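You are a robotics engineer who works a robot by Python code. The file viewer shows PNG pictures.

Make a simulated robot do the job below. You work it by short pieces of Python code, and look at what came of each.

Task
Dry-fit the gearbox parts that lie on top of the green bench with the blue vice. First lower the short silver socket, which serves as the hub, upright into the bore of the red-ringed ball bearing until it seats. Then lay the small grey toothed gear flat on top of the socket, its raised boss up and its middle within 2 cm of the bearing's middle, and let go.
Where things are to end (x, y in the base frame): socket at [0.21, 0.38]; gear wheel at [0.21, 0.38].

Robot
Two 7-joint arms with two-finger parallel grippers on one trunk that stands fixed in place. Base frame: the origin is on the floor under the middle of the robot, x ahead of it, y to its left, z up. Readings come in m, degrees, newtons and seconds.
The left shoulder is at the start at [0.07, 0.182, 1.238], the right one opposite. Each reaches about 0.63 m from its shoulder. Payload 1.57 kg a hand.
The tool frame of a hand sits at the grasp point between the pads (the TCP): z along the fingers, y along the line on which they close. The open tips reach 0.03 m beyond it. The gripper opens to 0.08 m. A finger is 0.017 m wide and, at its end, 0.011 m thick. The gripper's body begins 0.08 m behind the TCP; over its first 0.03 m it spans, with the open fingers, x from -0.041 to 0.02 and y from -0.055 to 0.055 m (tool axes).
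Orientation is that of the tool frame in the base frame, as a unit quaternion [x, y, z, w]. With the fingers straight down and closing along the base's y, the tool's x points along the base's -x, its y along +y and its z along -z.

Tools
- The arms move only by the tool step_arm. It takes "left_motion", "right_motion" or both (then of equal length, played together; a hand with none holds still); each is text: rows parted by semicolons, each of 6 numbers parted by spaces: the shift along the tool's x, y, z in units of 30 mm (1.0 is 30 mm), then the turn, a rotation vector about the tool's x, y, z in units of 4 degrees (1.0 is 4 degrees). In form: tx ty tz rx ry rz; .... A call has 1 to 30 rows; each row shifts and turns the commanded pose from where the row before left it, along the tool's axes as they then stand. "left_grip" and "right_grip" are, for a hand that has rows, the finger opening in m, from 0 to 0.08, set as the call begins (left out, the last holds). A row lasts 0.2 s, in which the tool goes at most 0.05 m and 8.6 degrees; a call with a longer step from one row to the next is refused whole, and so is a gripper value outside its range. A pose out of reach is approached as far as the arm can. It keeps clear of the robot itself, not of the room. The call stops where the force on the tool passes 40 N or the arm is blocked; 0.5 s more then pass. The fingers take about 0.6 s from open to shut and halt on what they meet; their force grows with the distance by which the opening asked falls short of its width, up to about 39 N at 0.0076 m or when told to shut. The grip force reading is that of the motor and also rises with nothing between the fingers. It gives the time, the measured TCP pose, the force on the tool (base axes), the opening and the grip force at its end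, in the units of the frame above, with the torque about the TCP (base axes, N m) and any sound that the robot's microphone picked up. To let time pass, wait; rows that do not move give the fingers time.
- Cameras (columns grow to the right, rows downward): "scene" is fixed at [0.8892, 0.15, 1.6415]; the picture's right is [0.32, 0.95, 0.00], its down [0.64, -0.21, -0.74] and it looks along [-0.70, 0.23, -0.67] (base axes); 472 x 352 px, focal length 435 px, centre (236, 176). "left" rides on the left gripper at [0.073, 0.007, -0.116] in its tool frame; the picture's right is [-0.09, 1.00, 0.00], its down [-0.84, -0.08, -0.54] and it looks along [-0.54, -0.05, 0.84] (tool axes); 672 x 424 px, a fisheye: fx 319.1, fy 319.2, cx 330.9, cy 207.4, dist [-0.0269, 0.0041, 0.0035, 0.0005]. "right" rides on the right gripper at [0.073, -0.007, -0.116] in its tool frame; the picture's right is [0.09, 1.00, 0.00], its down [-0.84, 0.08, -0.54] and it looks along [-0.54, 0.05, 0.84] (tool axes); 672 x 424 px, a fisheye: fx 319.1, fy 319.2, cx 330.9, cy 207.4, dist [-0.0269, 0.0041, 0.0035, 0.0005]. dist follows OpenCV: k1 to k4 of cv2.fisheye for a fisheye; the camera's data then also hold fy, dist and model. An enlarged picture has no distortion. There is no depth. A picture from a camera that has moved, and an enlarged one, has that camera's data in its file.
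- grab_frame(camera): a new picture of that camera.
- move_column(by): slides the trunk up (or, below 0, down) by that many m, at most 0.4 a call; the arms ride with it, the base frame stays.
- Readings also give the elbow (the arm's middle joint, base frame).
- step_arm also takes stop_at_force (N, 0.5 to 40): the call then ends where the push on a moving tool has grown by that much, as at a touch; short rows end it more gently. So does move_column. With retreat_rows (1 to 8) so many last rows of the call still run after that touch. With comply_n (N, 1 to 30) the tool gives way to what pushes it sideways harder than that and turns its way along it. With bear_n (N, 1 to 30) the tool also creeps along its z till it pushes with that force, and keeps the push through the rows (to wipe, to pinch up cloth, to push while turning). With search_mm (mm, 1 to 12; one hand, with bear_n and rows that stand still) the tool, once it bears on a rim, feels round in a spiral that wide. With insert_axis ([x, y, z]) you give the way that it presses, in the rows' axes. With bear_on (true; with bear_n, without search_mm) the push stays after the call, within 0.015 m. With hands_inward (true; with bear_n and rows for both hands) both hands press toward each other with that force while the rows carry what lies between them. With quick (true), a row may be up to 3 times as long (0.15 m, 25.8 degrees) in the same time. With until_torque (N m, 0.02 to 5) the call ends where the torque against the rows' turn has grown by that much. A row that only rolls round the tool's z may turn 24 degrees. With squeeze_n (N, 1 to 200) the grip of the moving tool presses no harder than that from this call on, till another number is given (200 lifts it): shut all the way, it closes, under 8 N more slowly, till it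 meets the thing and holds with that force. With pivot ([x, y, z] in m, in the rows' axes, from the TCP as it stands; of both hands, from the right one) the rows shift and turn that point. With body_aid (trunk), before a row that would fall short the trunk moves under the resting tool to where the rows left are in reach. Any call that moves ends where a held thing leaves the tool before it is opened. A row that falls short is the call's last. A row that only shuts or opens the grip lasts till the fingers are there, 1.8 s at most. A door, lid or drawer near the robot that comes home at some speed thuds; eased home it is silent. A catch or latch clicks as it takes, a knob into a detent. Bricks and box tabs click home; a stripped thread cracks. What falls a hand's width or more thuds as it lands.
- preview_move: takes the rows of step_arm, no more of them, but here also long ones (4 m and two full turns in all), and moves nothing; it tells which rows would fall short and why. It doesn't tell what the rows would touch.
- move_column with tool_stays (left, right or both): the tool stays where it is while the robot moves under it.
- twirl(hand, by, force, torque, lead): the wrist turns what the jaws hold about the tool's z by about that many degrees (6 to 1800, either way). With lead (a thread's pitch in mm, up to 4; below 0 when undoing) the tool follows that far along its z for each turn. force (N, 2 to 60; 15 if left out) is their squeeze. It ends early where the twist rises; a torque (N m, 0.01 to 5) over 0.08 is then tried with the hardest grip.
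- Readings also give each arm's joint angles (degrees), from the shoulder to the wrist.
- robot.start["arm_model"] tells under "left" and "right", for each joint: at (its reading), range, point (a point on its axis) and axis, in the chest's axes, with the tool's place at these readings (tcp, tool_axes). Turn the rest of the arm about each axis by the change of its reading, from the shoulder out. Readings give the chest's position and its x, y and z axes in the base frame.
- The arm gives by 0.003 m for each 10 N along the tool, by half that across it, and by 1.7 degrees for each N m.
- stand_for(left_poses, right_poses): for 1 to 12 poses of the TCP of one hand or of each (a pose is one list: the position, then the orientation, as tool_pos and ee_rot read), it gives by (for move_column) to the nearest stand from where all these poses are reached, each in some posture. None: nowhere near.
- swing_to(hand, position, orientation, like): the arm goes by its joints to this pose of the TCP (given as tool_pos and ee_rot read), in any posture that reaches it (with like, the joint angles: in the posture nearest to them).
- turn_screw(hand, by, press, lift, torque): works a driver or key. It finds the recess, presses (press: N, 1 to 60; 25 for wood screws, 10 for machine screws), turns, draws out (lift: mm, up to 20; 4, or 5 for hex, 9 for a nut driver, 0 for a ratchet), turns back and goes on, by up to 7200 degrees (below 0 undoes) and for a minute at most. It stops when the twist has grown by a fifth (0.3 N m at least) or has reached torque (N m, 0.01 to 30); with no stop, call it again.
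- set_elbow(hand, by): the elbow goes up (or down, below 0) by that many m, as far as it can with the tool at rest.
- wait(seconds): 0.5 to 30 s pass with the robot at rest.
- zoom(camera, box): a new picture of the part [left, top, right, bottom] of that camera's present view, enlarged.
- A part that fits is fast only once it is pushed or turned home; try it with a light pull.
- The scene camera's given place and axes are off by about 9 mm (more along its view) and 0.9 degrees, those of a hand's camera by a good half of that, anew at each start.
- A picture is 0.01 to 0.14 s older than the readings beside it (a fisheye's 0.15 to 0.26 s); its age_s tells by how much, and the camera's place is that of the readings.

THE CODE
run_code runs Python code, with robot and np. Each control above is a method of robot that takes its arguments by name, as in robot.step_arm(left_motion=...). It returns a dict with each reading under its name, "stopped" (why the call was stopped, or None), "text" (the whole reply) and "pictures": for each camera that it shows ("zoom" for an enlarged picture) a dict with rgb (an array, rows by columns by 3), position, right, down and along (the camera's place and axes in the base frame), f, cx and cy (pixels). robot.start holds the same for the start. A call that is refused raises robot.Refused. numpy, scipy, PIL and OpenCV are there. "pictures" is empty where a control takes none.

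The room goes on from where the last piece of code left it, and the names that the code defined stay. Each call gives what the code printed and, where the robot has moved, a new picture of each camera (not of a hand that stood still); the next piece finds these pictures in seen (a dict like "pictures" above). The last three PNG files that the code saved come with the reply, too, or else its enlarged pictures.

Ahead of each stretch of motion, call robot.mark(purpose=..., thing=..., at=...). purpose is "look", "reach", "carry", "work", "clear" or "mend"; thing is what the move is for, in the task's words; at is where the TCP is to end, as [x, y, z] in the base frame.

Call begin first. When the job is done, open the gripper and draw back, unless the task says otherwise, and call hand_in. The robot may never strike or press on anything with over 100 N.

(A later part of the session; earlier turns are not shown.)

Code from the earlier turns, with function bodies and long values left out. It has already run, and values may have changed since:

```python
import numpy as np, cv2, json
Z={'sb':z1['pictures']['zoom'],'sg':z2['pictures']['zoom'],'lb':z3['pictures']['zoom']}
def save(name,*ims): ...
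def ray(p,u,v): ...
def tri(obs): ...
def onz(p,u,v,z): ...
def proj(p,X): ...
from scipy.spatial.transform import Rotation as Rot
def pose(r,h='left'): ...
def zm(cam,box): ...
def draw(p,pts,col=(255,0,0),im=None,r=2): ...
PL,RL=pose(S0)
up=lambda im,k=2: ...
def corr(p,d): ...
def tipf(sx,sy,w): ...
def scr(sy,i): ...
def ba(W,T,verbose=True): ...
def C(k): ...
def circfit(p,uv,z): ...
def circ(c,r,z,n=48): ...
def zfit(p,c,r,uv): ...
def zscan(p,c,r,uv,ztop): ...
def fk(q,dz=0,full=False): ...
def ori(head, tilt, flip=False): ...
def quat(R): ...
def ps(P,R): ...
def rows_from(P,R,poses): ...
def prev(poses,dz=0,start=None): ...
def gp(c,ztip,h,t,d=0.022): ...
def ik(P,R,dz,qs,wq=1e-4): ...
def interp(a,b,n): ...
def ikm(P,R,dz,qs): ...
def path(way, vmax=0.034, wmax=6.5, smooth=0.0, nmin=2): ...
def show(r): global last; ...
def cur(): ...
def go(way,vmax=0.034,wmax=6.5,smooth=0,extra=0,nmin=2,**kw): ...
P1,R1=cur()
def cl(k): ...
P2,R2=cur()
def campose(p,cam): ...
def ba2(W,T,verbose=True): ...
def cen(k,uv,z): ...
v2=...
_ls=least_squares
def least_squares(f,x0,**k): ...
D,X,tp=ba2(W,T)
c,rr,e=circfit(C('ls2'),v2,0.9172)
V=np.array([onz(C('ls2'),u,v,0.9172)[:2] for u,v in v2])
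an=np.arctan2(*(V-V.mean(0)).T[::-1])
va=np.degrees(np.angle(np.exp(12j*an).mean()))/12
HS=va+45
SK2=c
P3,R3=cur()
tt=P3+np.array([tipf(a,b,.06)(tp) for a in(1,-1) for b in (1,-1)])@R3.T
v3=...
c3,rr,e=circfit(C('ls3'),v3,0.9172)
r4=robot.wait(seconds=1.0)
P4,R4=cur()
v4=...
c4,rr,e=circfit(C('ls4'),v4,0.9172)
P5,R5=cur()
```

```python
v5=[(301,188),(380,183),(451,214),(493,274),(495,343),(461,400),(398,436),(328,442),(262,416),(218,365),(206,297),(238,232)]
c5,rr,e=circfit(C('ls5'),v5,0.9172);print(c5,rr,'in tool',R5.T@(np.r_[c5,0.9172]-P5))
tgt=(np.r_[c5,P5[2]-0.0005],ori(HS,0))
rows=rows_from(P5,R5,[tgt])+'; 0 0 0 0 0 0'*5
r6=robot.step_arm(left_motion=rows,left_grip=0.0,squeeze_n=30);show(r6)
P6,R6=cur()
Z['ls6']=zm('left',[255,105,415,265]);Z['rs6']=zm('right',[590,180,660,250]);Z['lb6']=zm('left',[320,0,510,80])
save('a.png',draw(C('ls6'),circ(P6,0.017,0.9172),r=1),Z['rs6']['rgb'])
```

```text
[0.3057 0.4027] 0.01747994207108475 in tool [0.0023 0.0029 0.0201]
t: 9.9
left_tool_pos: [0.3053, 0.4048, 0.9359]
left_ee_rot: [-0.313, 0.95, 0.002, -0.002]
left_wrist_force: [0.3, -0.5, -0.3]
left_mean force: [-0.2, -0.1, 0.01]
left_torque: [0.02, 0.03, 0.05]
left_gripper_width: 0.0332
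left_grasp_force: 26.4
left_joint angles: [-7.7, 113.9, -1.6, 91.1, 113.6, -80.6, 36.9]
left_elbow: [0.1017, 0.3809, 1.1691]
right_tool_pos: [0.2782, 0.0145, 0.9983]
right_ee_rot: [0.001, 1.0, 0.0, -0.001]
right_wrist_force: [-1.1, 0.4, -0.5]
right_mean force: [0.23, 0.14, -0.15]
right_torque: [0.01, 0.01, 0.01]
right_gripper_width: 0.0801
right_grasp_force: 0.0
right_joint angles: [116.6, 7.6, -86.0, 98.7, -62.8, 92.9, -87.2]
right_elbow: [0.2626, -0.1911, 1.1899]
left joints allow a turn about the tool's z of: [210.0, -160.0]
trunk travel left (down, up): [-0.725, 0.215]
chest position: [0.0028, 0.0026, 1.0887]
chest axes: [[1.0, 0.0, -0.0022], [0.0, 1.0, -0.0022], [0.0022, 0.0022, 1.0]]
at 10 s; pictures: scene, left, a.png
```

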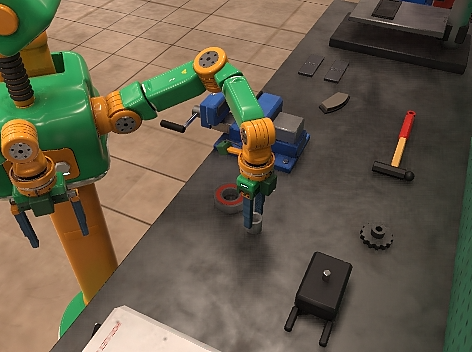

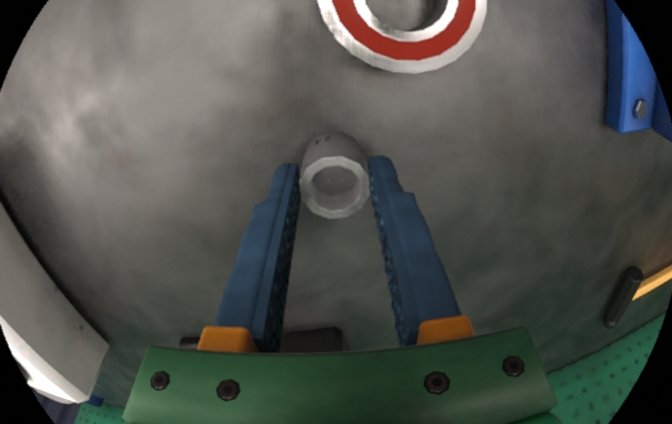

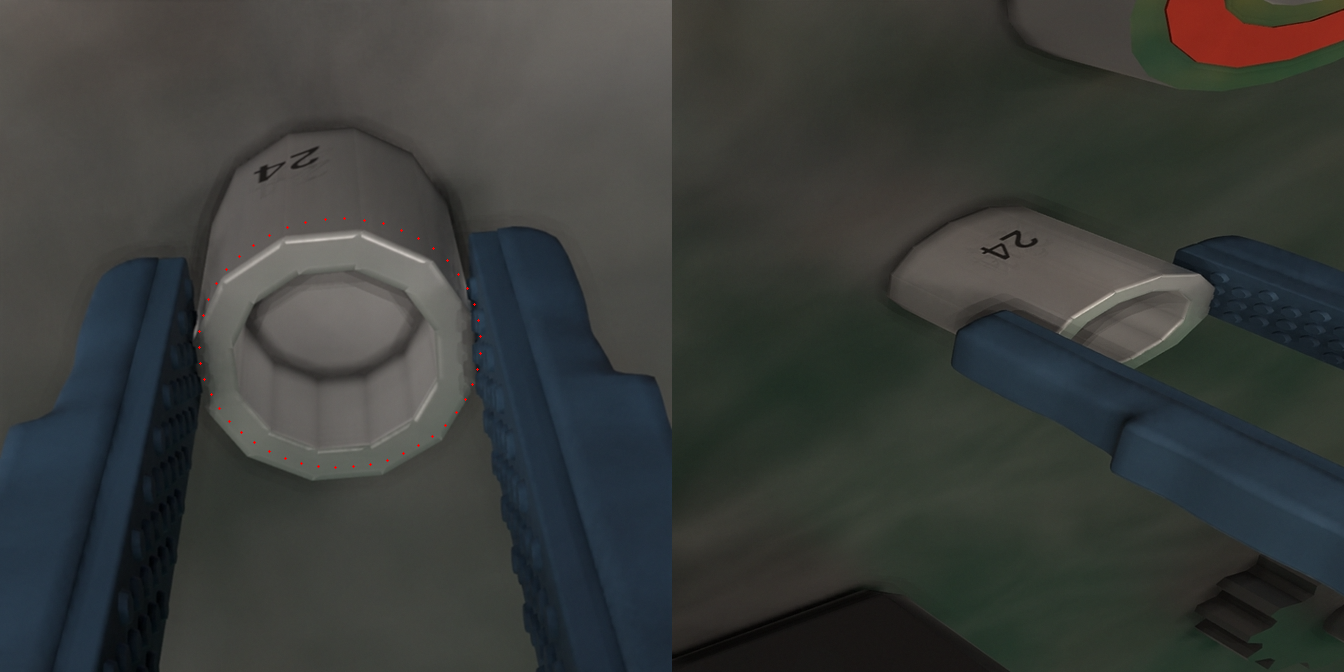

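```python
v6=[(282,236),(362,231),(432,262),(470,320),(442,441),(384,473),(315,480),(249,455),(208,405),(222,276)]
c6,rr,e=circfit(C('ls6'),v6,0.9172);ST=R6.T@(np.r_[c6,0.9172]-P6);print(c6,rr,e,'in tool',ST)
def redring(p,z,c0):
    im=p['rgb'].astype(float);m=((im[...,0]>1.7*im[...,1])&(im[...,0]>1.7*im[...,2])&(im[...,0]>60)).astype(np.uint8)
    m=cv2.morphologyEx(m,cv2.MORPH_OPEN,np.ones((3,3),np.uint8))
    cs,_=cv2.findContours(m,cv2.RETR_LIST,cv2.CHAIN_APPROX_NONE);uv=np.vstack([c[:,0] for c in cs if len(c)>40]).astype(float)
    H,Wd=m.shape;uv=uv[(uv[:,0]>3)&(uv[:,1]>3)&(uv[:,0]<Wd-4)&(uv[:,1]<H-4)][::3]
    Pp=np.array([onz(p,u+.5,v+.5,z)[:2] for u,v in uv])
    def f(x):
        d=np.linalg.norm(Pp-x[:2],axis=1);return np.where(d>0.0285,d-x[2],d-x[3])*1000
    s=_ls(f,[c0[0],c0[1],0.0328,0.0243],loss='cauchy',f_scale=0.3,x_scale=0.001)
    return s.x,np.median(np.abs(s.fun)),len(uv)
for k in ('lb','lb6','sb','rb'):
    for z in (0.904,0.9055):print(k,z,redring(C(k),z,X['b']))
bb=redring(C('lb6'),0.905,X['b'])[0][:2]
Rt=ori(HS,0);tg=np.r_[bb,0]-Rt@np.r_[ST[:2],0];print('target',tg)
robot.mark(purpose='carry',thing='short silver socket',at=[float(tg[0]),float(tg[1]),0.936])
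r7=go([(np.r_[P6[:2],0.978],Rt),(np.r_[tg[:2],0.978],Rt),(np.r_[tg[:2],0.967],Rt)],vmax=0.024,smooth=0.8,extra=2)
P7,R7=cur()
Z['ls7']=zm('left',[235,60,435,260]);Z['ss7']=zm('scene',[195,160,265,225]);Z['rs7']=zm('right',[612,100,672,170])
save('a.png',Z['ls7']['rgb'],up(Z['ss7']['rgb']))
```

```text
[0.307  0.4053] 0.017358069591010408 [ 0.27 -0.02 -0.09 -0.39  0.31  0.06  0.12 -0.04 -0.46  0.23] in tool [-0.0017 -0.0007  0.0187]
lb 0.904 (array([0.211 , 0.3827, 0.0336, 0.0248]), np.float64(0.09053791207582623), 638)
lb 0.9055 (array([0.2109, 0.3825, 0.0334, 0.0247]), np.float64(0.09012502352500132), 638)
lb6 0.904 (array([0.2095, 0.3831, 0.0338, 0.0249]), np.float64(0.09060810256507866), 666)
lb6 0.9055 (array([0.2099, 0.3829, 0.0334, 0.0247]), np.float64(0.08966203530991375), 666)
sb 0.904 (array([0.2095, 0.3829, 0.0336, 0.0247]), np.float64(0.1591758076636765), 144)
sb 0.9055 (array([0.2109, 0.3824, 0.0336, 0.0247]), np.float64(0.1588807546565249), 144)
rb 0.904 (array([0.2096, 0.385 , 0.0338, 0.0246]), np.float64(0.104335774584699), 391)
rb 0.9055 (array([0.2096, 0.3835, 0.0337, 0.0245]), np.float64(0.10391279579959056), 391)
target [0.2079 0.3826 0.    ]
t: 12.7
left_tool_pos: [0.209, 0.3807, 0.968]
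left_ee_rot: [-0.317, 0.948, 0.0, 0.002]
left_wrist_force: [-0.2, -0.5, -0.4]
left_mean force: [-0.01, -0.22, -1.19]
left_torque: [0.0, 0.0, -0.01]
left_gripper_width: 0.0332
left_grasp_force: 26.2
left_joint angles: [41.0, 127.2, -39.9, 118.1, 117.1, -83.3, 38.9]
left_elbow: [0.0061, 0.3674, 1.1909]
right_tool_pos: [0.2781, 0.0146, 0.9983]
right_ee_rot: [0.001, 1.0, 0.0, -0.001]
right_wrist_force: [0.2, -0.5, -0.5]
right_mean force: [0.07, -0.1, 0.1]
right_torque: [-0.01, 0.01, -0.01]
right_gripper_width: 0.0801
right_grasp_force: 0.0
right_joint angles: [116.7, 7.6, -86.0, 98.4, -62.7, 93.1, -87.4]
right_elbow: [0.2671, -0.1902, 1.187]
left joints allow a turn about the tool's z of: [220.0, -150.0]
trunk travel left (down, up): [-0.725, 0.215]
chest position: [0.001, 0.0019, 1.0868]
chest axes: [[1.0, 0.0, -0.0015], [0.0, 1.0, -0.0021], [0.0015, 0.0021, 1.0]]
rows 8 err mm [ 1.1 -1.9  1. ] deg [ 0.07 -0.22  0.29]
at 13 s; pictures: scene, left, a.png
```

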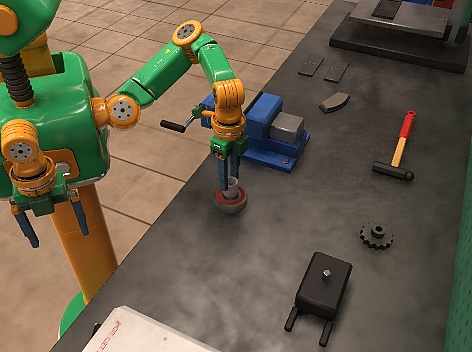

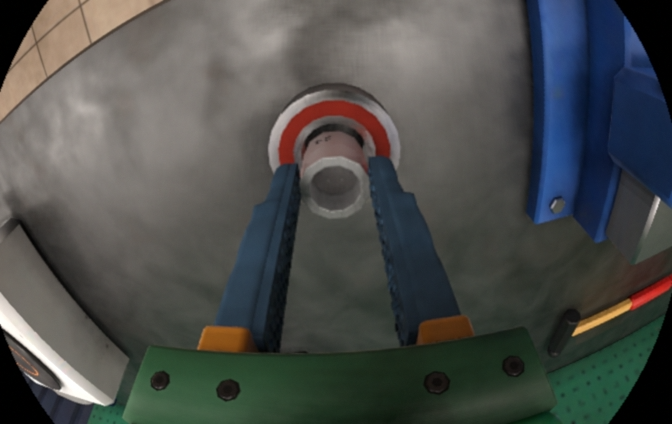

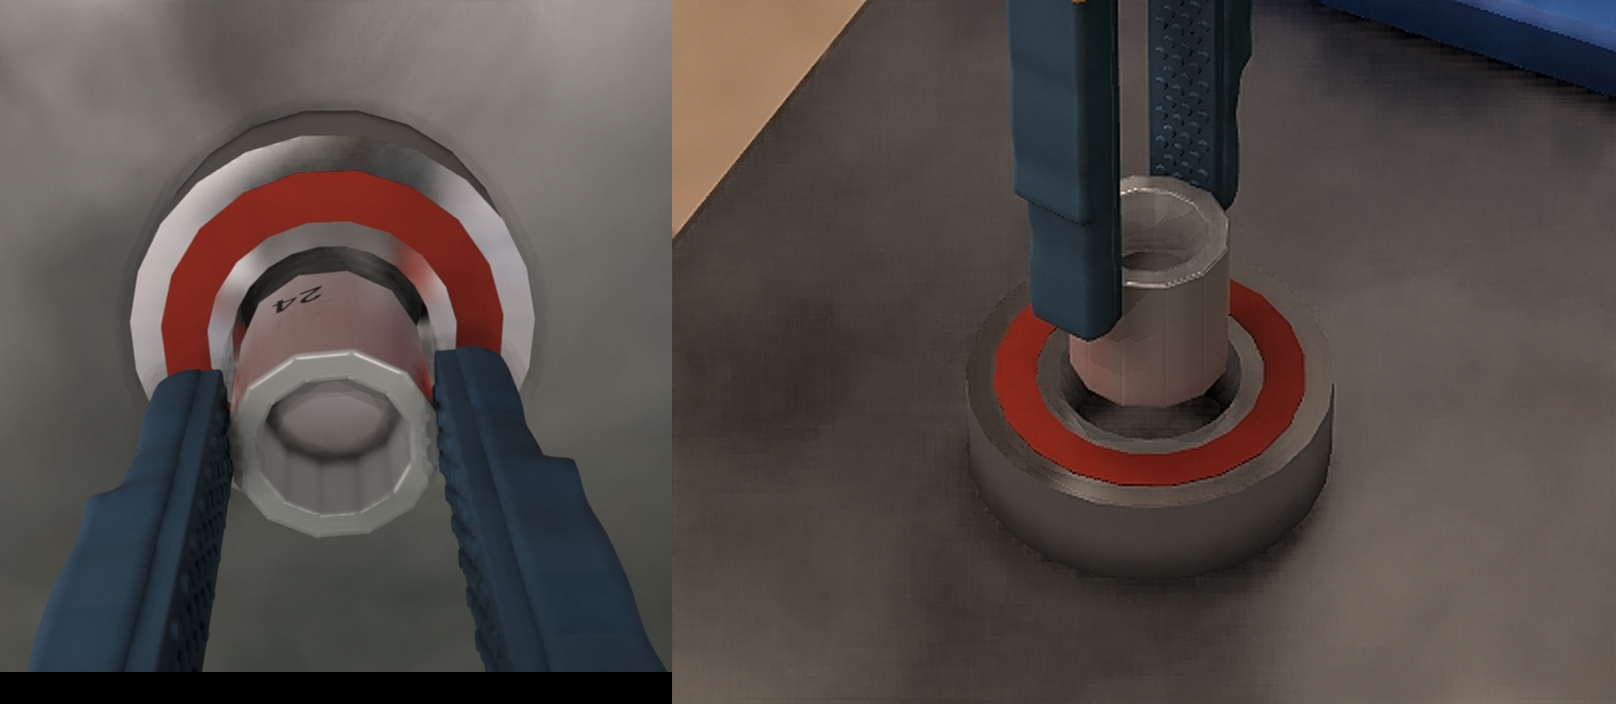

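```python
for z in (0.904,0.905,0.906,0.907): print(z,redring(C('ls7'),z,X['b']))
zt=(P7+R7@ST)[2]
v7=[(296,353),(354,349),(404,371),(432,413),(412,505),(369,531),(319,537),(270,516),(240,478),(252,382)]
print('top',zt,circfit(C('ls7'),v7,zt))
for dzz in (0.034,0.036): print('bottom',circfit(C('ls7'),[(262,298),(301,273),(349,270),(391,292),(418,335)],zt-dzz))
p=C('ss7');print('scene: bottom',[circfit(p,[((u-672)/2,v/2) for u,v in [(1070,360),(1086,391),(1122,407),(1168,408),(1207,391),(1227,362)]],z)[:2] for z in (zt-0.034,zt-0.036)],redring(p,0.905,X['b']))
```

```text
0.904 (array([0.2092, 0.3824, 0.0335, 0.0246]), np.float64(0.1501966298088596), 390)
0.905 (array([0.2088, 0.3821, 0.0333, 0.0245]), np.float64(0.14930654040662752), 390)
0.906 (array([0.2085, 0.3819, 0.0331, 0.0244]), np.float64(0.14947597893524844), 390)
0.907 (array([0.2081, 0.3817, 0.0329, 0.0242]), np.float64(0.1485526063683129), 390)
top 0.9493151148486917 (array([0.2074, 0.3812]), np.float64(0.01673863513750937), array([ 0.31,  0.19,  0.01, -0.53, -0.05,  0.19,  0.52, -0.13, -0.66,
        0.11]))
bottom (array([0.2072, 0.3805]), np.float64(0.016745805569115518), array([-0.04,  0.03,  0.1 , -0.16,  0.07]))
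bottom (array([0.208, 0.381]), np.float64(0.016949507280729432), array([-0.04,  0.03,  0.1 , -0.16,  0.07]))
scene: bottom [(array([0.2146, 0.3807]), np.float64(0.01697281208221255)), (array([0.2128, 0.3814]), np.float64(0.01702021214554073))] (array([0.2104, 0.3826, 0.0335, 0.0248]), np.float64(0.16608452465022988), 169)
at 13 s; pictures: none, as the robot has not moved
```

```python
for k,(P,R) in (('lb',(PL,RL)),('ls1',(P1,R1)),('ls2',(P2,R2)),('ls3',(P3,R3)),('ls4',(P4,R4)),('ls5',(P5,R5)),('ls6',(P6,R6)),('ls7',(P7,R7))):
    p=Z[k];print(k,R.T@(p['position']-P),R.T@p['along'],R.T@p['right'],p['f'],p['cx'],p['cy'],p['age_s'])
Z['ls7b']=zm('left',[255,105,415,265])
save('a.png',Z['ls6']['rgb'],Z['ls7b']['rgb'])
```

```text
lb [ 0.0724  0.0064 -0.1169] [-0.5395 -0.0492  0.8406] [-0.092   0.9957 -0.0009] 1443.5 85.0 1173.9 0.224
ls1 [ 0.0735  0.0068 -0.1158] [-0.5394 -0.0497  0.8406] [-0.0929  0.9957 -0.0007] 2506.8 318.5 1227.4 0.222
ls2 [ 0.0732  0.0061 -0.1161] [-0.5393 -0.0491  0.8407] [-0.092   0.9958 -0.0007] 1560.3 104.1 1164.7 0.214
ls3 [ 0.0733  0.0048 -0.1164] [-0.5383 -0.0491  0.8413] [-0.092   0.9957 -0.0007] 1259.7 317.9 433.5 0.213
ls4 [ 0.0733  0.005  -0.1164] [-0.5383 -0.0498  0.8413] [-0.0919  0.9957  0.0002] 1259.7 317.9 433.5 0.215
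ls5 [ 0.0726  0.0068 -0.1172] [-0.5393 -0.0484  0.8406] [-0.091   0.9959 -0.0011] 1259.7 317.9 433.5 0.217
ls6 [ 0.0737  0.0058 -0.1183] [-0.5378 -0.0495  0.8417] [-0.0901  0.9959  0.0011] 1259.7 317.9 433.5 0.22
ls7 [ 0.0746  0.0077 -0.1149] [-0.5392 -0.049   0.8408] [-0.0918  0.9958 -0.0007] 949.0 320.8 502.0 0.225
at 13 s; pictures: a.png
```

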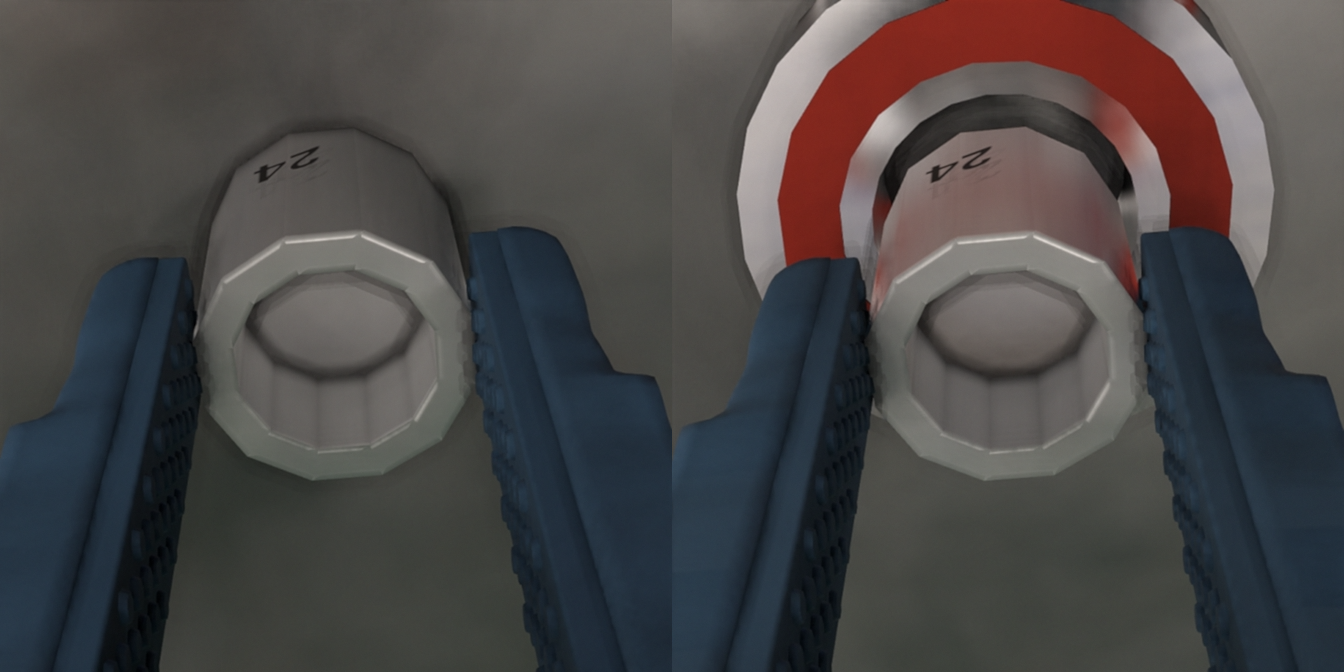

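```python
pts=[(P7-[0,0,d],R7) for d in list(np.arange(0.004,0.0241,0.004))+list(np.arange(0.0265,0.0366,0.002))]
r8=robot.step_arm(left_motion=rows_from(P7,R7,pts),stop_at_force=4);show(r8)
P8,R8=cur();print('travel',P8-P7)
Z['ls8']=zm('left',[235,60,435,260]);Z['ss8']=zm('scene',[195,160,265,225])
save('a.png',Z['ls8']['rgb'],up(Z['ss8']['rgb']))
```

```text
t: 15.5
left_tool_pos: [0.2078, 0.3832, 0.9367]
left_ee_rot: [-0.317, 0.948, 0.0, 0.003]
left_wrist_force: [0.2, 0.1, -0.7]
left_torque: [-0.02, 0.01, -0.01]
left_gripper_width: 0.0332
left_grasp_force: 26.6
left_joint angles: [41.1, 125.8, -46.8, 120.8, 112.7, -76.9, 40.0]
left_elbow: [0.007, 0.3678, 1.1839]
right_tool_pos: [0.2781, 0.0147, 0.9983]
right_ee_rot: [0.001, 1.0, 0.0, -0.001]
right_wrist_force: [-0.2, 0.5, -0.5]
right_torque: [0.01, 0.0, -0.01]
right_gripper_width: 0.0801
right_grasp_force: 0.0
right_joint angles: [116.7, 7.6, -86.0, 98.4, -62.7, 93.1, -87.4]
right_elbow: [0.2671, -0.1902, 1.187]
left joints allow a turn about the tool's z of: [210.0, -150.0]
trunk travel left (down, up): [-0.725, 0.215]
chest position: [0.001, 0.002, 1.0868]
chest axes: [[1.0, 0.0, -0.0015], [0.0, 1.0, -0.0022], [0.0015, 0.0022, 1.0]]
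stopped in row 11 (left hand): the force on the tool changed by as much as was asked; the commanded pose now lies on the row's line, as far along as the tool got
travel [-0.0012  0.0025 -0.0313]
at 15 s; pictures: scene, left, a.png
```

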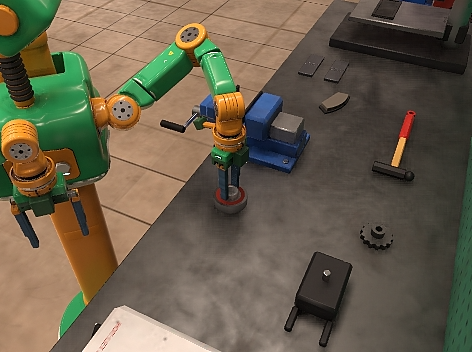

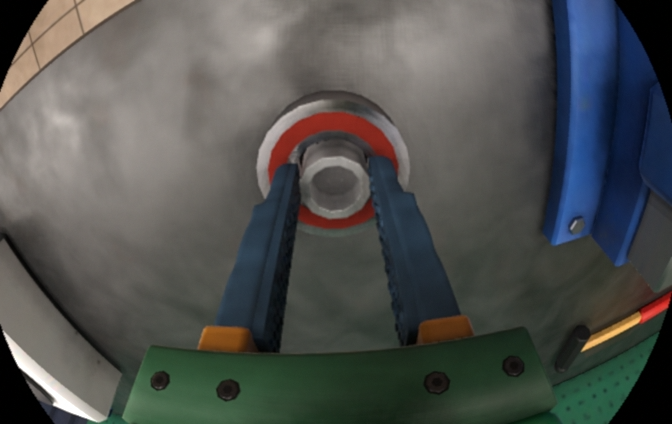

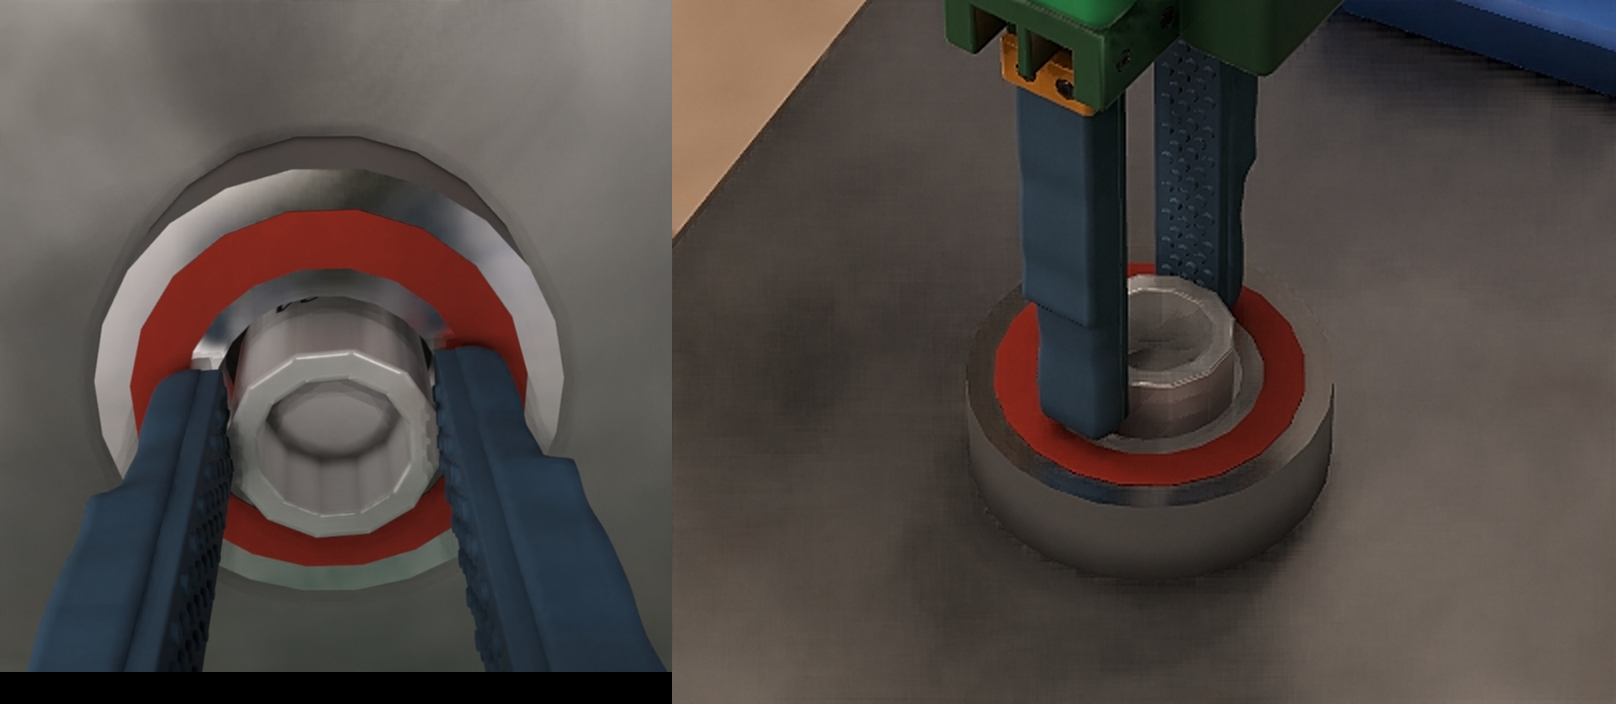

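```python
g=np.array([0.4198,0.6478,0.911])
TI=47;HG=53
def hv(h): return np.array([np.cos(np.radians(h)),np.sin(np.radians(h)),0])
def gpose(c,zbosstop,h,t=TI,back=0):
    R=ori(h,t);tip=np.r_[c[:2],zbosstop-0.0073]+0.007*hv(h)
    return (tip-R[:,2]*(0.03+back),R)
G=gpose(g,0.911,HG);GP=gpose(g,0.911,HG,back=0.035);print(G[0],GP[0])
Bc=np.array([0.2105,0.3828])
way=[(P8+[0,0,0.045],R8),GP]
pts=path([cur()]+way,0.036,7,1.2);print(len(pts))
print(prev(pts,0,cur())['text'])
for hp in (105,115,125,135):
    w=way+[G,(G[0]+[0,0,0.035]-0.02*hv(HG),G[1]),gpose(Bc,0.975,hp),gpose(Bc,0.9465,hp),gpose(Bc,0.9465,hp,back=0.05)]
    print(hp,prev(w,0,cur())['text'][:300])
```

```text
[0.4108 0.6359 0.9242] [0.3954 0.6154 0.948 ]
12
every row is in reach
105 every row is in reach
115 every row is in reach
125 every row is in reach
135 every row is in reach
at 15 s; pictures: scene
```

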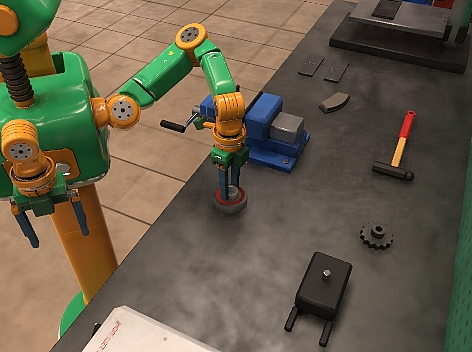

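```python
robot.mark(purpose='clear',thing='short silver socket',at=[float(P8[0]),float(P8[1]),float(P8[2]+0.03)])
rows='0 0 0 0 0 0; 0 0 0 0 0 0; '+rows_from(P8,R8,[(P8+[0,0,d],R8) for d in (0.006,0.018,0.03)])
r9=robot.step_arm(left_motion=rows,left_grip=0.056);show(r9)
if r9['stopped'] is None and r9['left_gripper_width']>0.05:
    robot.mark(purpose='reach',thing='small grey toothed gear',at=[float(v) for v in G[0]])
    P9,R9=cur()
    mid=interp((P9,R9),GP,2)[0]
    r10=go([(mid[0]+[0,0,0.025],mid[1]),GP],vmax=0.036,wmax=6.5,smooth=2.5,extra=2)
    P10,R10=cur()
    f=corr(robot.grab_frame(camera='left')['pictures']['left'],D['left']);u,v=proj(f,g-[0,0,0.015])[0]
    Z['lg10']=zm('left',[u-85,v-85,u+85,v+85]);Z['sg10']=zm('scene',[335,190,415,265]);Z['sb10']=zm('scene',[200,170,262,225])
    ov=np.vstack([circ(g,0.0146,0.911),circ(g,0.0146,0.8955)])
    br=lambda im,k=1.8:np.clip(im*k,0,255).astype(np.uint8)
    save('a.png',draw(C('lg10'),ov,im=br(Z['lg10']['rgb']),r=1),up(draw(C('sg10'),ov,im=br(Z['sg10']['rgb']),r=1)));save('b.png',up(Z['sb10']['rgb']))
```

```text
t: 17.1
left_tool_pos: [0.2078, 0.3819, 0.9676]
left_ee_rot: [-0.317, 0.948, 0.0, 0.003]
left_wrist_force: [0.4, -0.5, 0.5]
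left_torque: [-0.01, 0.01, 0.02]
left_gripper_width: 0.0559
left_grasp_force: 0.1
left_joint angles: [41.2, 127.2, -40.1, 117.7, 117.2, -83.6, 38.5]
left_elbow: [0.0019, 0.3643, 1.1909]
right_tool_pos: [0.278, 0.0138, 0.9983]
right_ee_rot: [0.001, 1.0, 0.0, -0.001]
right_wrist_force: [-0.4, -0.4, -0.1]
right_torque: [-0.01, 0.01, 0.0]
right_gripper_width: 0.0801
right_grasp_force: 0.1
right_joint angles: [116.7, 7.5, -86.0, 98.3, -62.7, 93.1, -87.4]
right_elbow: [0.2671, -0.1902, 1.187]
left joints allow a turn about the tool's z of: [220.0, -150.0]
trunk travel left (down, up): [-0.725, 0.215]
chest position: [0.0008, 0.0015, 1.0868]
chest axes: [[1.0, 0.0, -0.0013], [0.0, 1.0, -0.0017], [0.0013, 0.0017, 1.0]]
t: 20.4
left_tool_pos: [0.397, 0.6164, 0.9481]
left_ee_rot: [-0.407, 0.822, 0.177, 0.357]
left_wrist_force: [0.0, 0.3, 0.6]
left_mean force: [0.44, 0.12, 0.21]
left_torque: [0.0, -0.01, 0.01]
left_gripper_width: 0.0559
left_grasp_force: 0.0
left_joint angles: [-38.1, 107.6, 14.8, 59.8, 81.2, -37.9, 47.3]
left_elbow: [0.1311, 0.3874, 1.1301]
right_tool_pos: [0.2782, 0.0141, 0.9983]
right_ee_rot: [0.001, 1.0, 0.0, -0.001]
right_wrist_force: [0.0, 0.0, 0.6]
right_mean force: [-0.01, 0.15, 0.24]
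right_torque: [0.01, 0.0, 0.0]
right_gripper_width: 0.0801
right_grasp_force: 0.0
right_joint angles: [116.8, 7.7, -85.9, 98.6, -62.5, 93.0, -87.3]
right_elbow: [0.2671, -0.1902, 1.187]
left joints allow a turn about the tool's z of: [220.0, -120.0]
trunk travel left (down, up): [-0.725, 0.215]
chest position: [0.0023, 0.0016, 1.0874]
chest axes: [[1.0, 0.0, -0.0022], [0.0, 1.0, -0.0025], [0.0022, 0.0025, 1.0]]
rows 10 err mm [1.6 1.  0.1] deg [-0.02  0.04 -0.31]
at 20 s; pictures: scene, left, a.png, b.png
```

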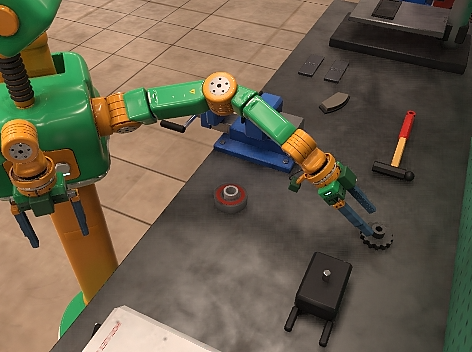

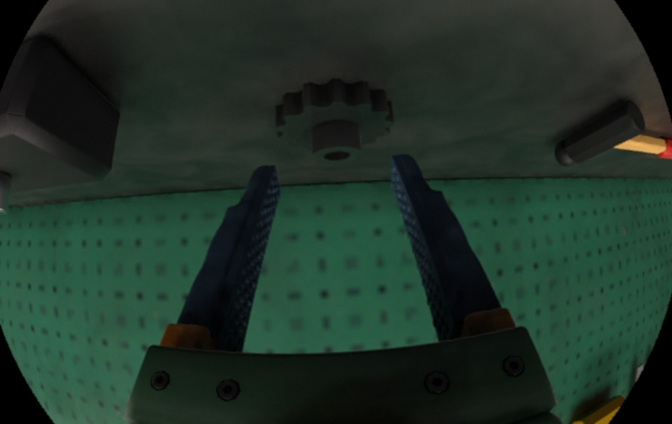

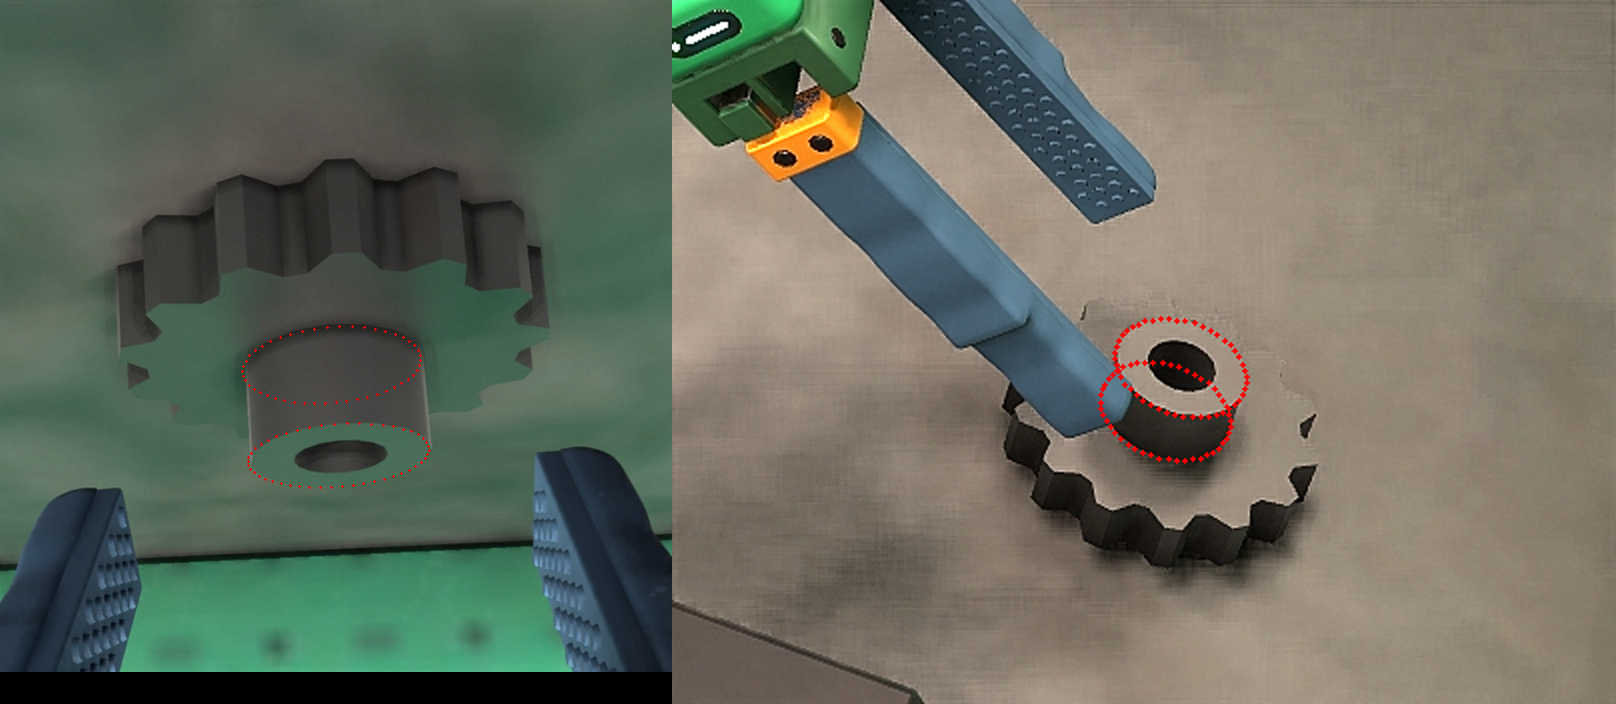

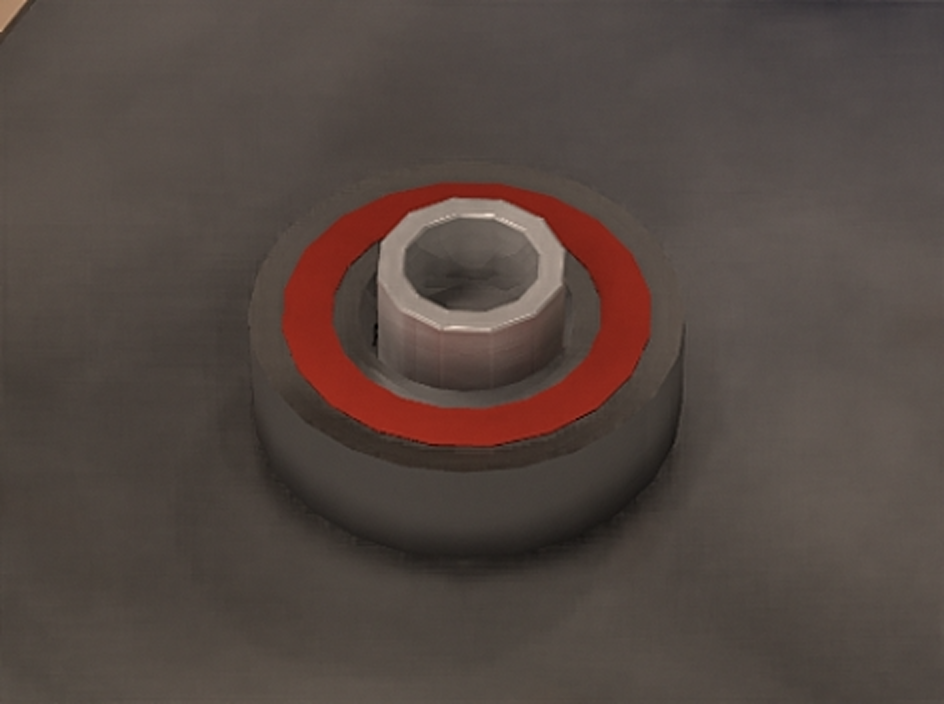

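```python
def handcam(p,P,R):
    m=corr(Z['lb'],D['left']);q=dict(p)
    q['position']=P+R@RL.T@(m['position']-PL)
    for a in ('right','down','along'): q[a]=R@RL.T@m[a]
    return q
hc=handcam(Z['lg10'],P10,R10)
print(hc['position']-C('lg10')['position'])
Xg,e=tri([(hc,340.5,455),(C('sg10'),(1181-672)/2,366/2)]);print(Xg,e)
tp_s=[onz(C('sg10'),0,0,0)]
tt=P10+np.array([tipf(a,1,.056)(tp) for a in(1,-1)])@R10.T
print('tips predicted in scene',proj(C('sg10'),tt)*2+[672,0],'seen (1094,222),(1152,200)')
# range from boss width
o,d1=ray(hc,249,461);o,d2=ray(hc,431,450);o,d0=ray(hc,340.5,455)
rng=0.0146/np.sin(np.arccos(d1@d2)/2);print(o+d0*rng)
```

```text
[-0.0001  0.0001  0.0014]
[0.4197 0.6484 0.9114] [array([-0.1,  0.2,  0.3]), array([ 0.1, -0.2, -0.3])]
tips predicted in scene [[1098.9569  223.2257]
 [1159.0088  199.7721]] seen (1094,222),(1152,200)
[0.4187 0.6476 0.9122]
at 20 s; pictures: none, as the robot has not moved
```

```python
g=np.array([0.4197,0.6483,0.9116]);G=gpose(g,0.9116,HG)
r11=go([G],vmax=0.014,extra=2)
P11,R11=cur()
Z['lg11']=zm('left',[250,65,420,235]);Z['sg11']=zm('scene',[335,190,415,265])
ov=np.vstack([circ(g,0.0146,0.9116),circ(g,0.0146,0.896)])
save('a.png',draw(handcam(Z['lg11'],P11,R11),ov,im=br(Z['lg11']['rgb']),r=1),up(br(Z['sg11']['rgb'])))
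```

```text
t: 21.8
left_tool_pos: [0.4112, 0.6353, 0.9245]
left_ee_rot: [-0.41, 0.82, 0.179, 0.356]
left_wrist_force: [-0.1, 0.6, 0.1]
left_mean force: [0.26, 0.15, 0.04]
left_torque: [0.0, -0.01, 0.01]
left_gripper_width: 0.0559
left_grasp_force: 0.0
left_joint angles: [-66.5, 114.7, 28.6, 38.5, 105.4, -30.8, 30.8]
left_elbow: [0.1701, 0.3747, 1.1104]
right_tool_pos: [0.2781, 0.014, 0.9984]
right_ee_rot: [0.001, 1.0, 0.0, -0.001]
right_wrist_force: [1.4, 0.2, -0.7]
right_mean force: [-0.2, 0.25, -0.45]
right_torque: [0.0, 0.02, 0.0]
right_gripper_width: 0.0801
right_grasp_force: 0.0
right_joint angles: [116.9, 7.7, -85.9, 98.7, -62.5, 93.0, -87.3]
right_elbow: [0.2671, -0.1902, 1.187]
left joints allow a turn about the tool's z of: [200.0, -160.0]
trunk travel left (down, up): [-0.725, 0.215]
chest position: [0.0023, 0.0016, 1.0874]
chest axes: [[1.0, 0.0, -0.0022], [0.0, 1.0, -0.0025], [0.0022, 0.0025, 1.0]]
rows 4 err mm [ 0.5 -1.1 -0.3] deg [0.04 0.09 0.17]
at 22 s; pictures: scene, left, a.png
```

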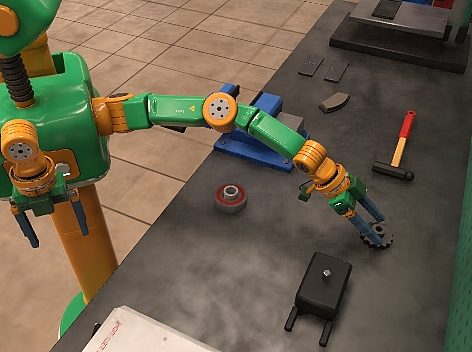

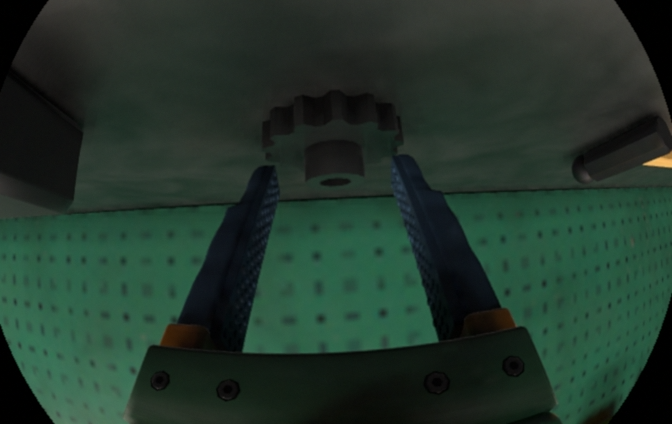

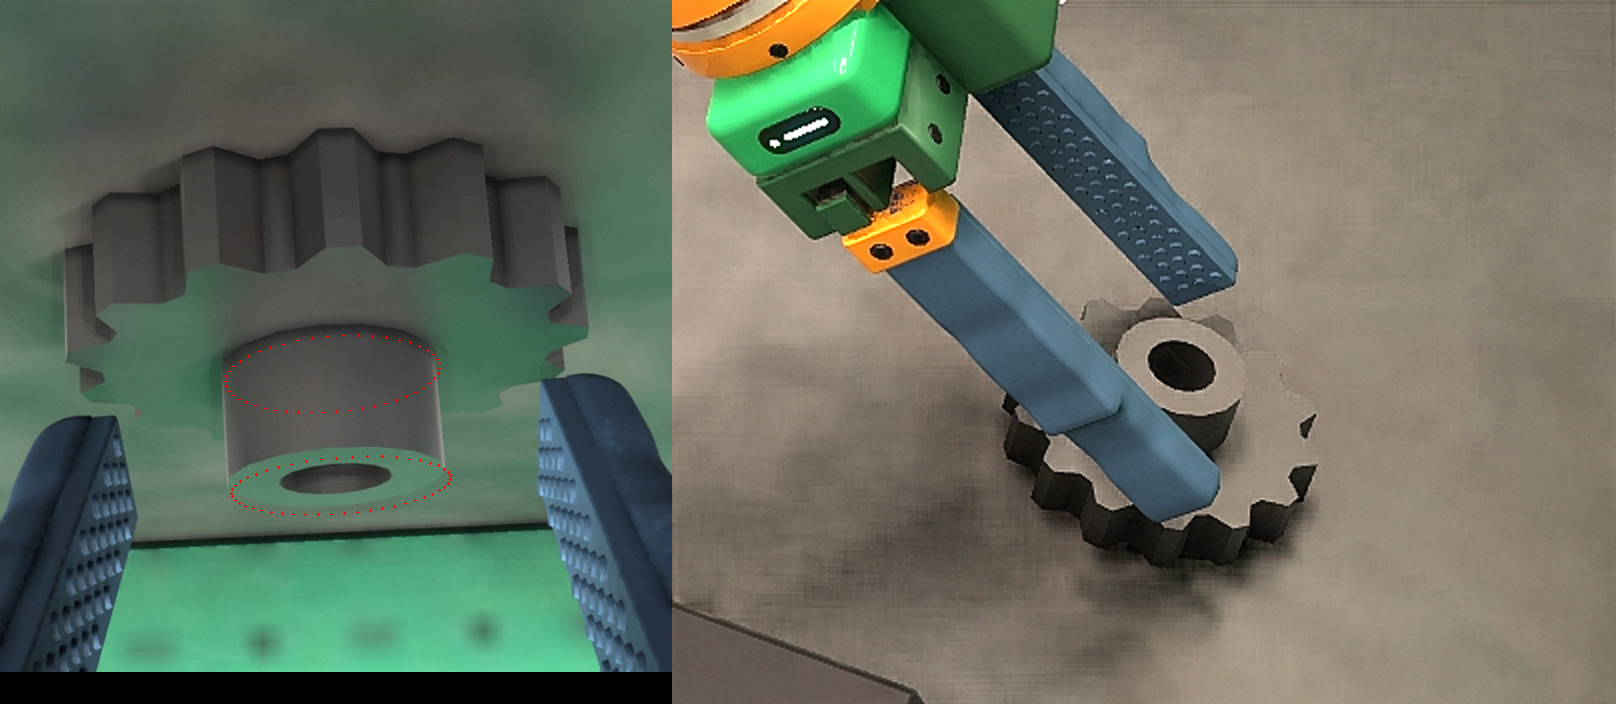

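```python
rows=rows_from(P11,R11,[(P11-[0,0,0.0015],R11)])+'; 0 0 0 0 0 0'*5
r12=robot.step_arm(left_motion=rows,left_grip=0.0,squeeze_n=40);show(r12)
P12,R12=cur()
Z['lg12']=zm('left',[250,65,420,235]);Z['sg12']=zm('scene',[335,190,415,265])
save('a.png',br(Z['lg12']['rgb']),up(br(Z['sg12']['rgb'])))
p=C('sb10')
vs=[(u/2,v/2) for u,v in [(452,197),(500,199),(543,217),(565,250),(563,286),(536,315),(492,332),(443,329),(401,311),(378,279),(382,243),(409,212)]]
print([ (z,)+circfit(p,vs,z)[:2] for z in (0.916,0.917,0.918)],redring(p,0.905,X['b']))
```

```text
t: 23.0
left_tool_pos: [0.4096, 0.6357, 0.9223]
left_ee_rot: [-0.41, 0.82, 0.179, 0.356]
left_wrist_force: [0.5, 0.6, 0.4]
left_mean force: [-0.36, 0.23, 0.47]
left_torque: [-0.03, 0.03, 0.0]
left_gripper_width: 0.0284
left_grasp_force: 38.6
left_joint angles: [-65.6, 114.3, 27.5, 40.0, 103.9, -30.2, 32.6]
left_elbow: [0.1689, 0.3783, 1.1123]
right_tool_pos: [0.2782, 0.0142, 0.9983]
right_ee_rot: [0.001, 1.0, 0.0, -0.001]
right_wrist_force: [-0.5, -0.2, 0.5]
right_mean force: [0.09, 0.29, 0.15]
right_torque: [0.0, 0.04, 0.0]
right_gripper_width: 0.0801
right_grasp_force: 0.0
right_joint angles: [116.8, 7.7, -85.9, 98.6, -62.5, 93.0, -87.3]
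right_elbow: [0.2671, -0.1902, 1.187]
left joints allow a turn about the tool's z of: [200.0, -160.0]
trunk travel left (down, up): [-0.725, 0.215]
chest position: [0.0023, 0.0017, 1.0874]
chest axes: [[1.0, 0.0, -0.0022], [0.0, 1.0, -0.0026], [0.0022, 0.0026, 1.0]]
[(0.916, array([0.2094, 0.3841]), np.float64(0.017542375051788576)), (0.917, array([0.2104, 0.3837]), np.float64(0.01751785626101219)), (0.918, array([0.2113, 0.3834]), np.float64(0.01749333747023251))] (array([0.2105, 0.3827, 0.0338, 0.0246]), np.float64(0.13870775971817906), 263)
at 23 s; pictures: scene, left, a.png
```

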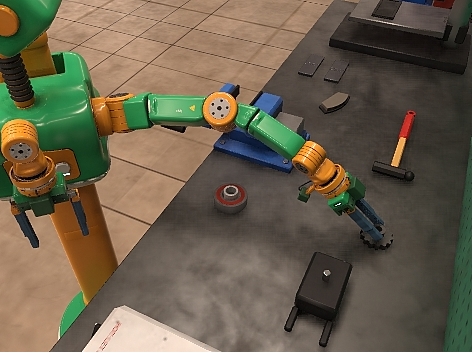

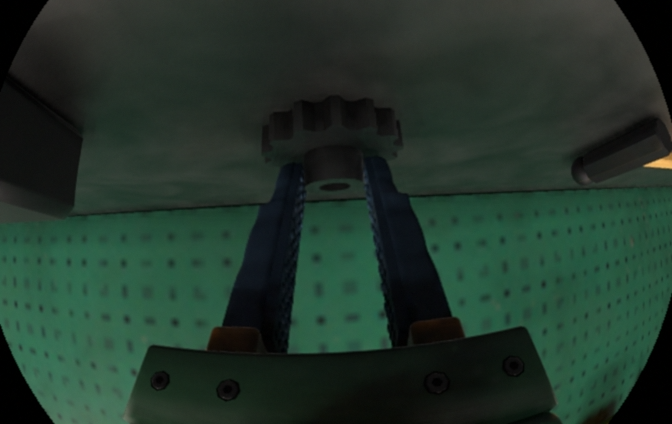

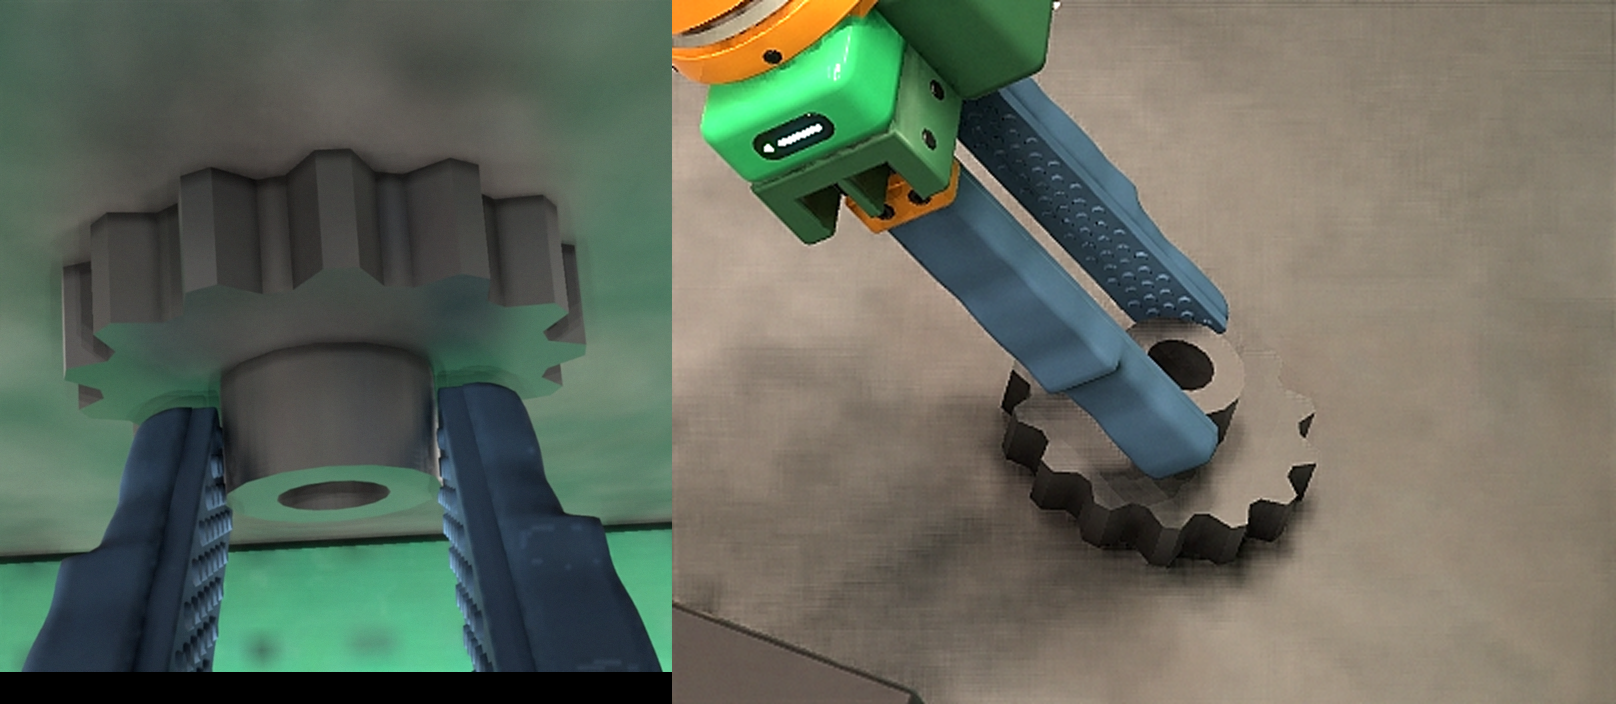

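```python
GT=R12.T@(np.array([0.4195,0.6481,0.882])-P12)   # middle of the gear's underside in the tool frame
print(GT)
SP=np.array([0.2104,0.3834,0.917])
def hold(Xb,h):
    R=Rot.from_euler('z',h-HG,degrees=True).as_matrix()@R12
    return (np.array(Xb)-R@GT,R)
def carry(hp):
    return [hold([0.414,0.641,0.912],HG),hold([0.315,0.516,0.95],(HG+hp)/2),hold(SP+[0.012,0.016,0.03],hp-3),hold(SP+[0,0,0.014],hp)]
for hp in (100,108,115,122,130,140):
    pts=path([cur()]+carry(hp),0.032,5.5,1.2)
    end=hold(SP-[0,0,0.008],hp)
    out=[end,(end[0]+[0,0,0.03]-0.03*hv(hp),end[1]),(end[0]+[0,0,0.07]-0.06*hv(hp),end[1])]
    q=np.array(r12['left_joint angles'])
    for P,R in pts+[end]: q,e=ik(P,R,-0.15,q,1e-3)
    print(hp,len(pts),prev(pts+out,0,cur())['text'][:260],np.round(q),round(e,2))
```

```text
[ 0.0186 -0.0006  0.0391]
100 13 every row is in reach [ -22.  127.   12.  144.   88. -101.  165.] 0.0
108 13 every row is in reach [ -28.  125.   18.  137.   92. -105.  167.] 0.0
115 15 every row is in reach [ -31.  126.   19.  130.   95. -105.  168.] 0.0
122 16 every row is in reach [ -33.  128.   19.  124.   99. -104.  169.] 0.0
130 17 every row is in reach [ -35.  129.   19.  116.  103. -104.  170.] 0.0
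140 19 every row is in reach [ -37.  131.   18.  107.  109. -104.  171.] 0.0
at 23 s; pictures: scene
```

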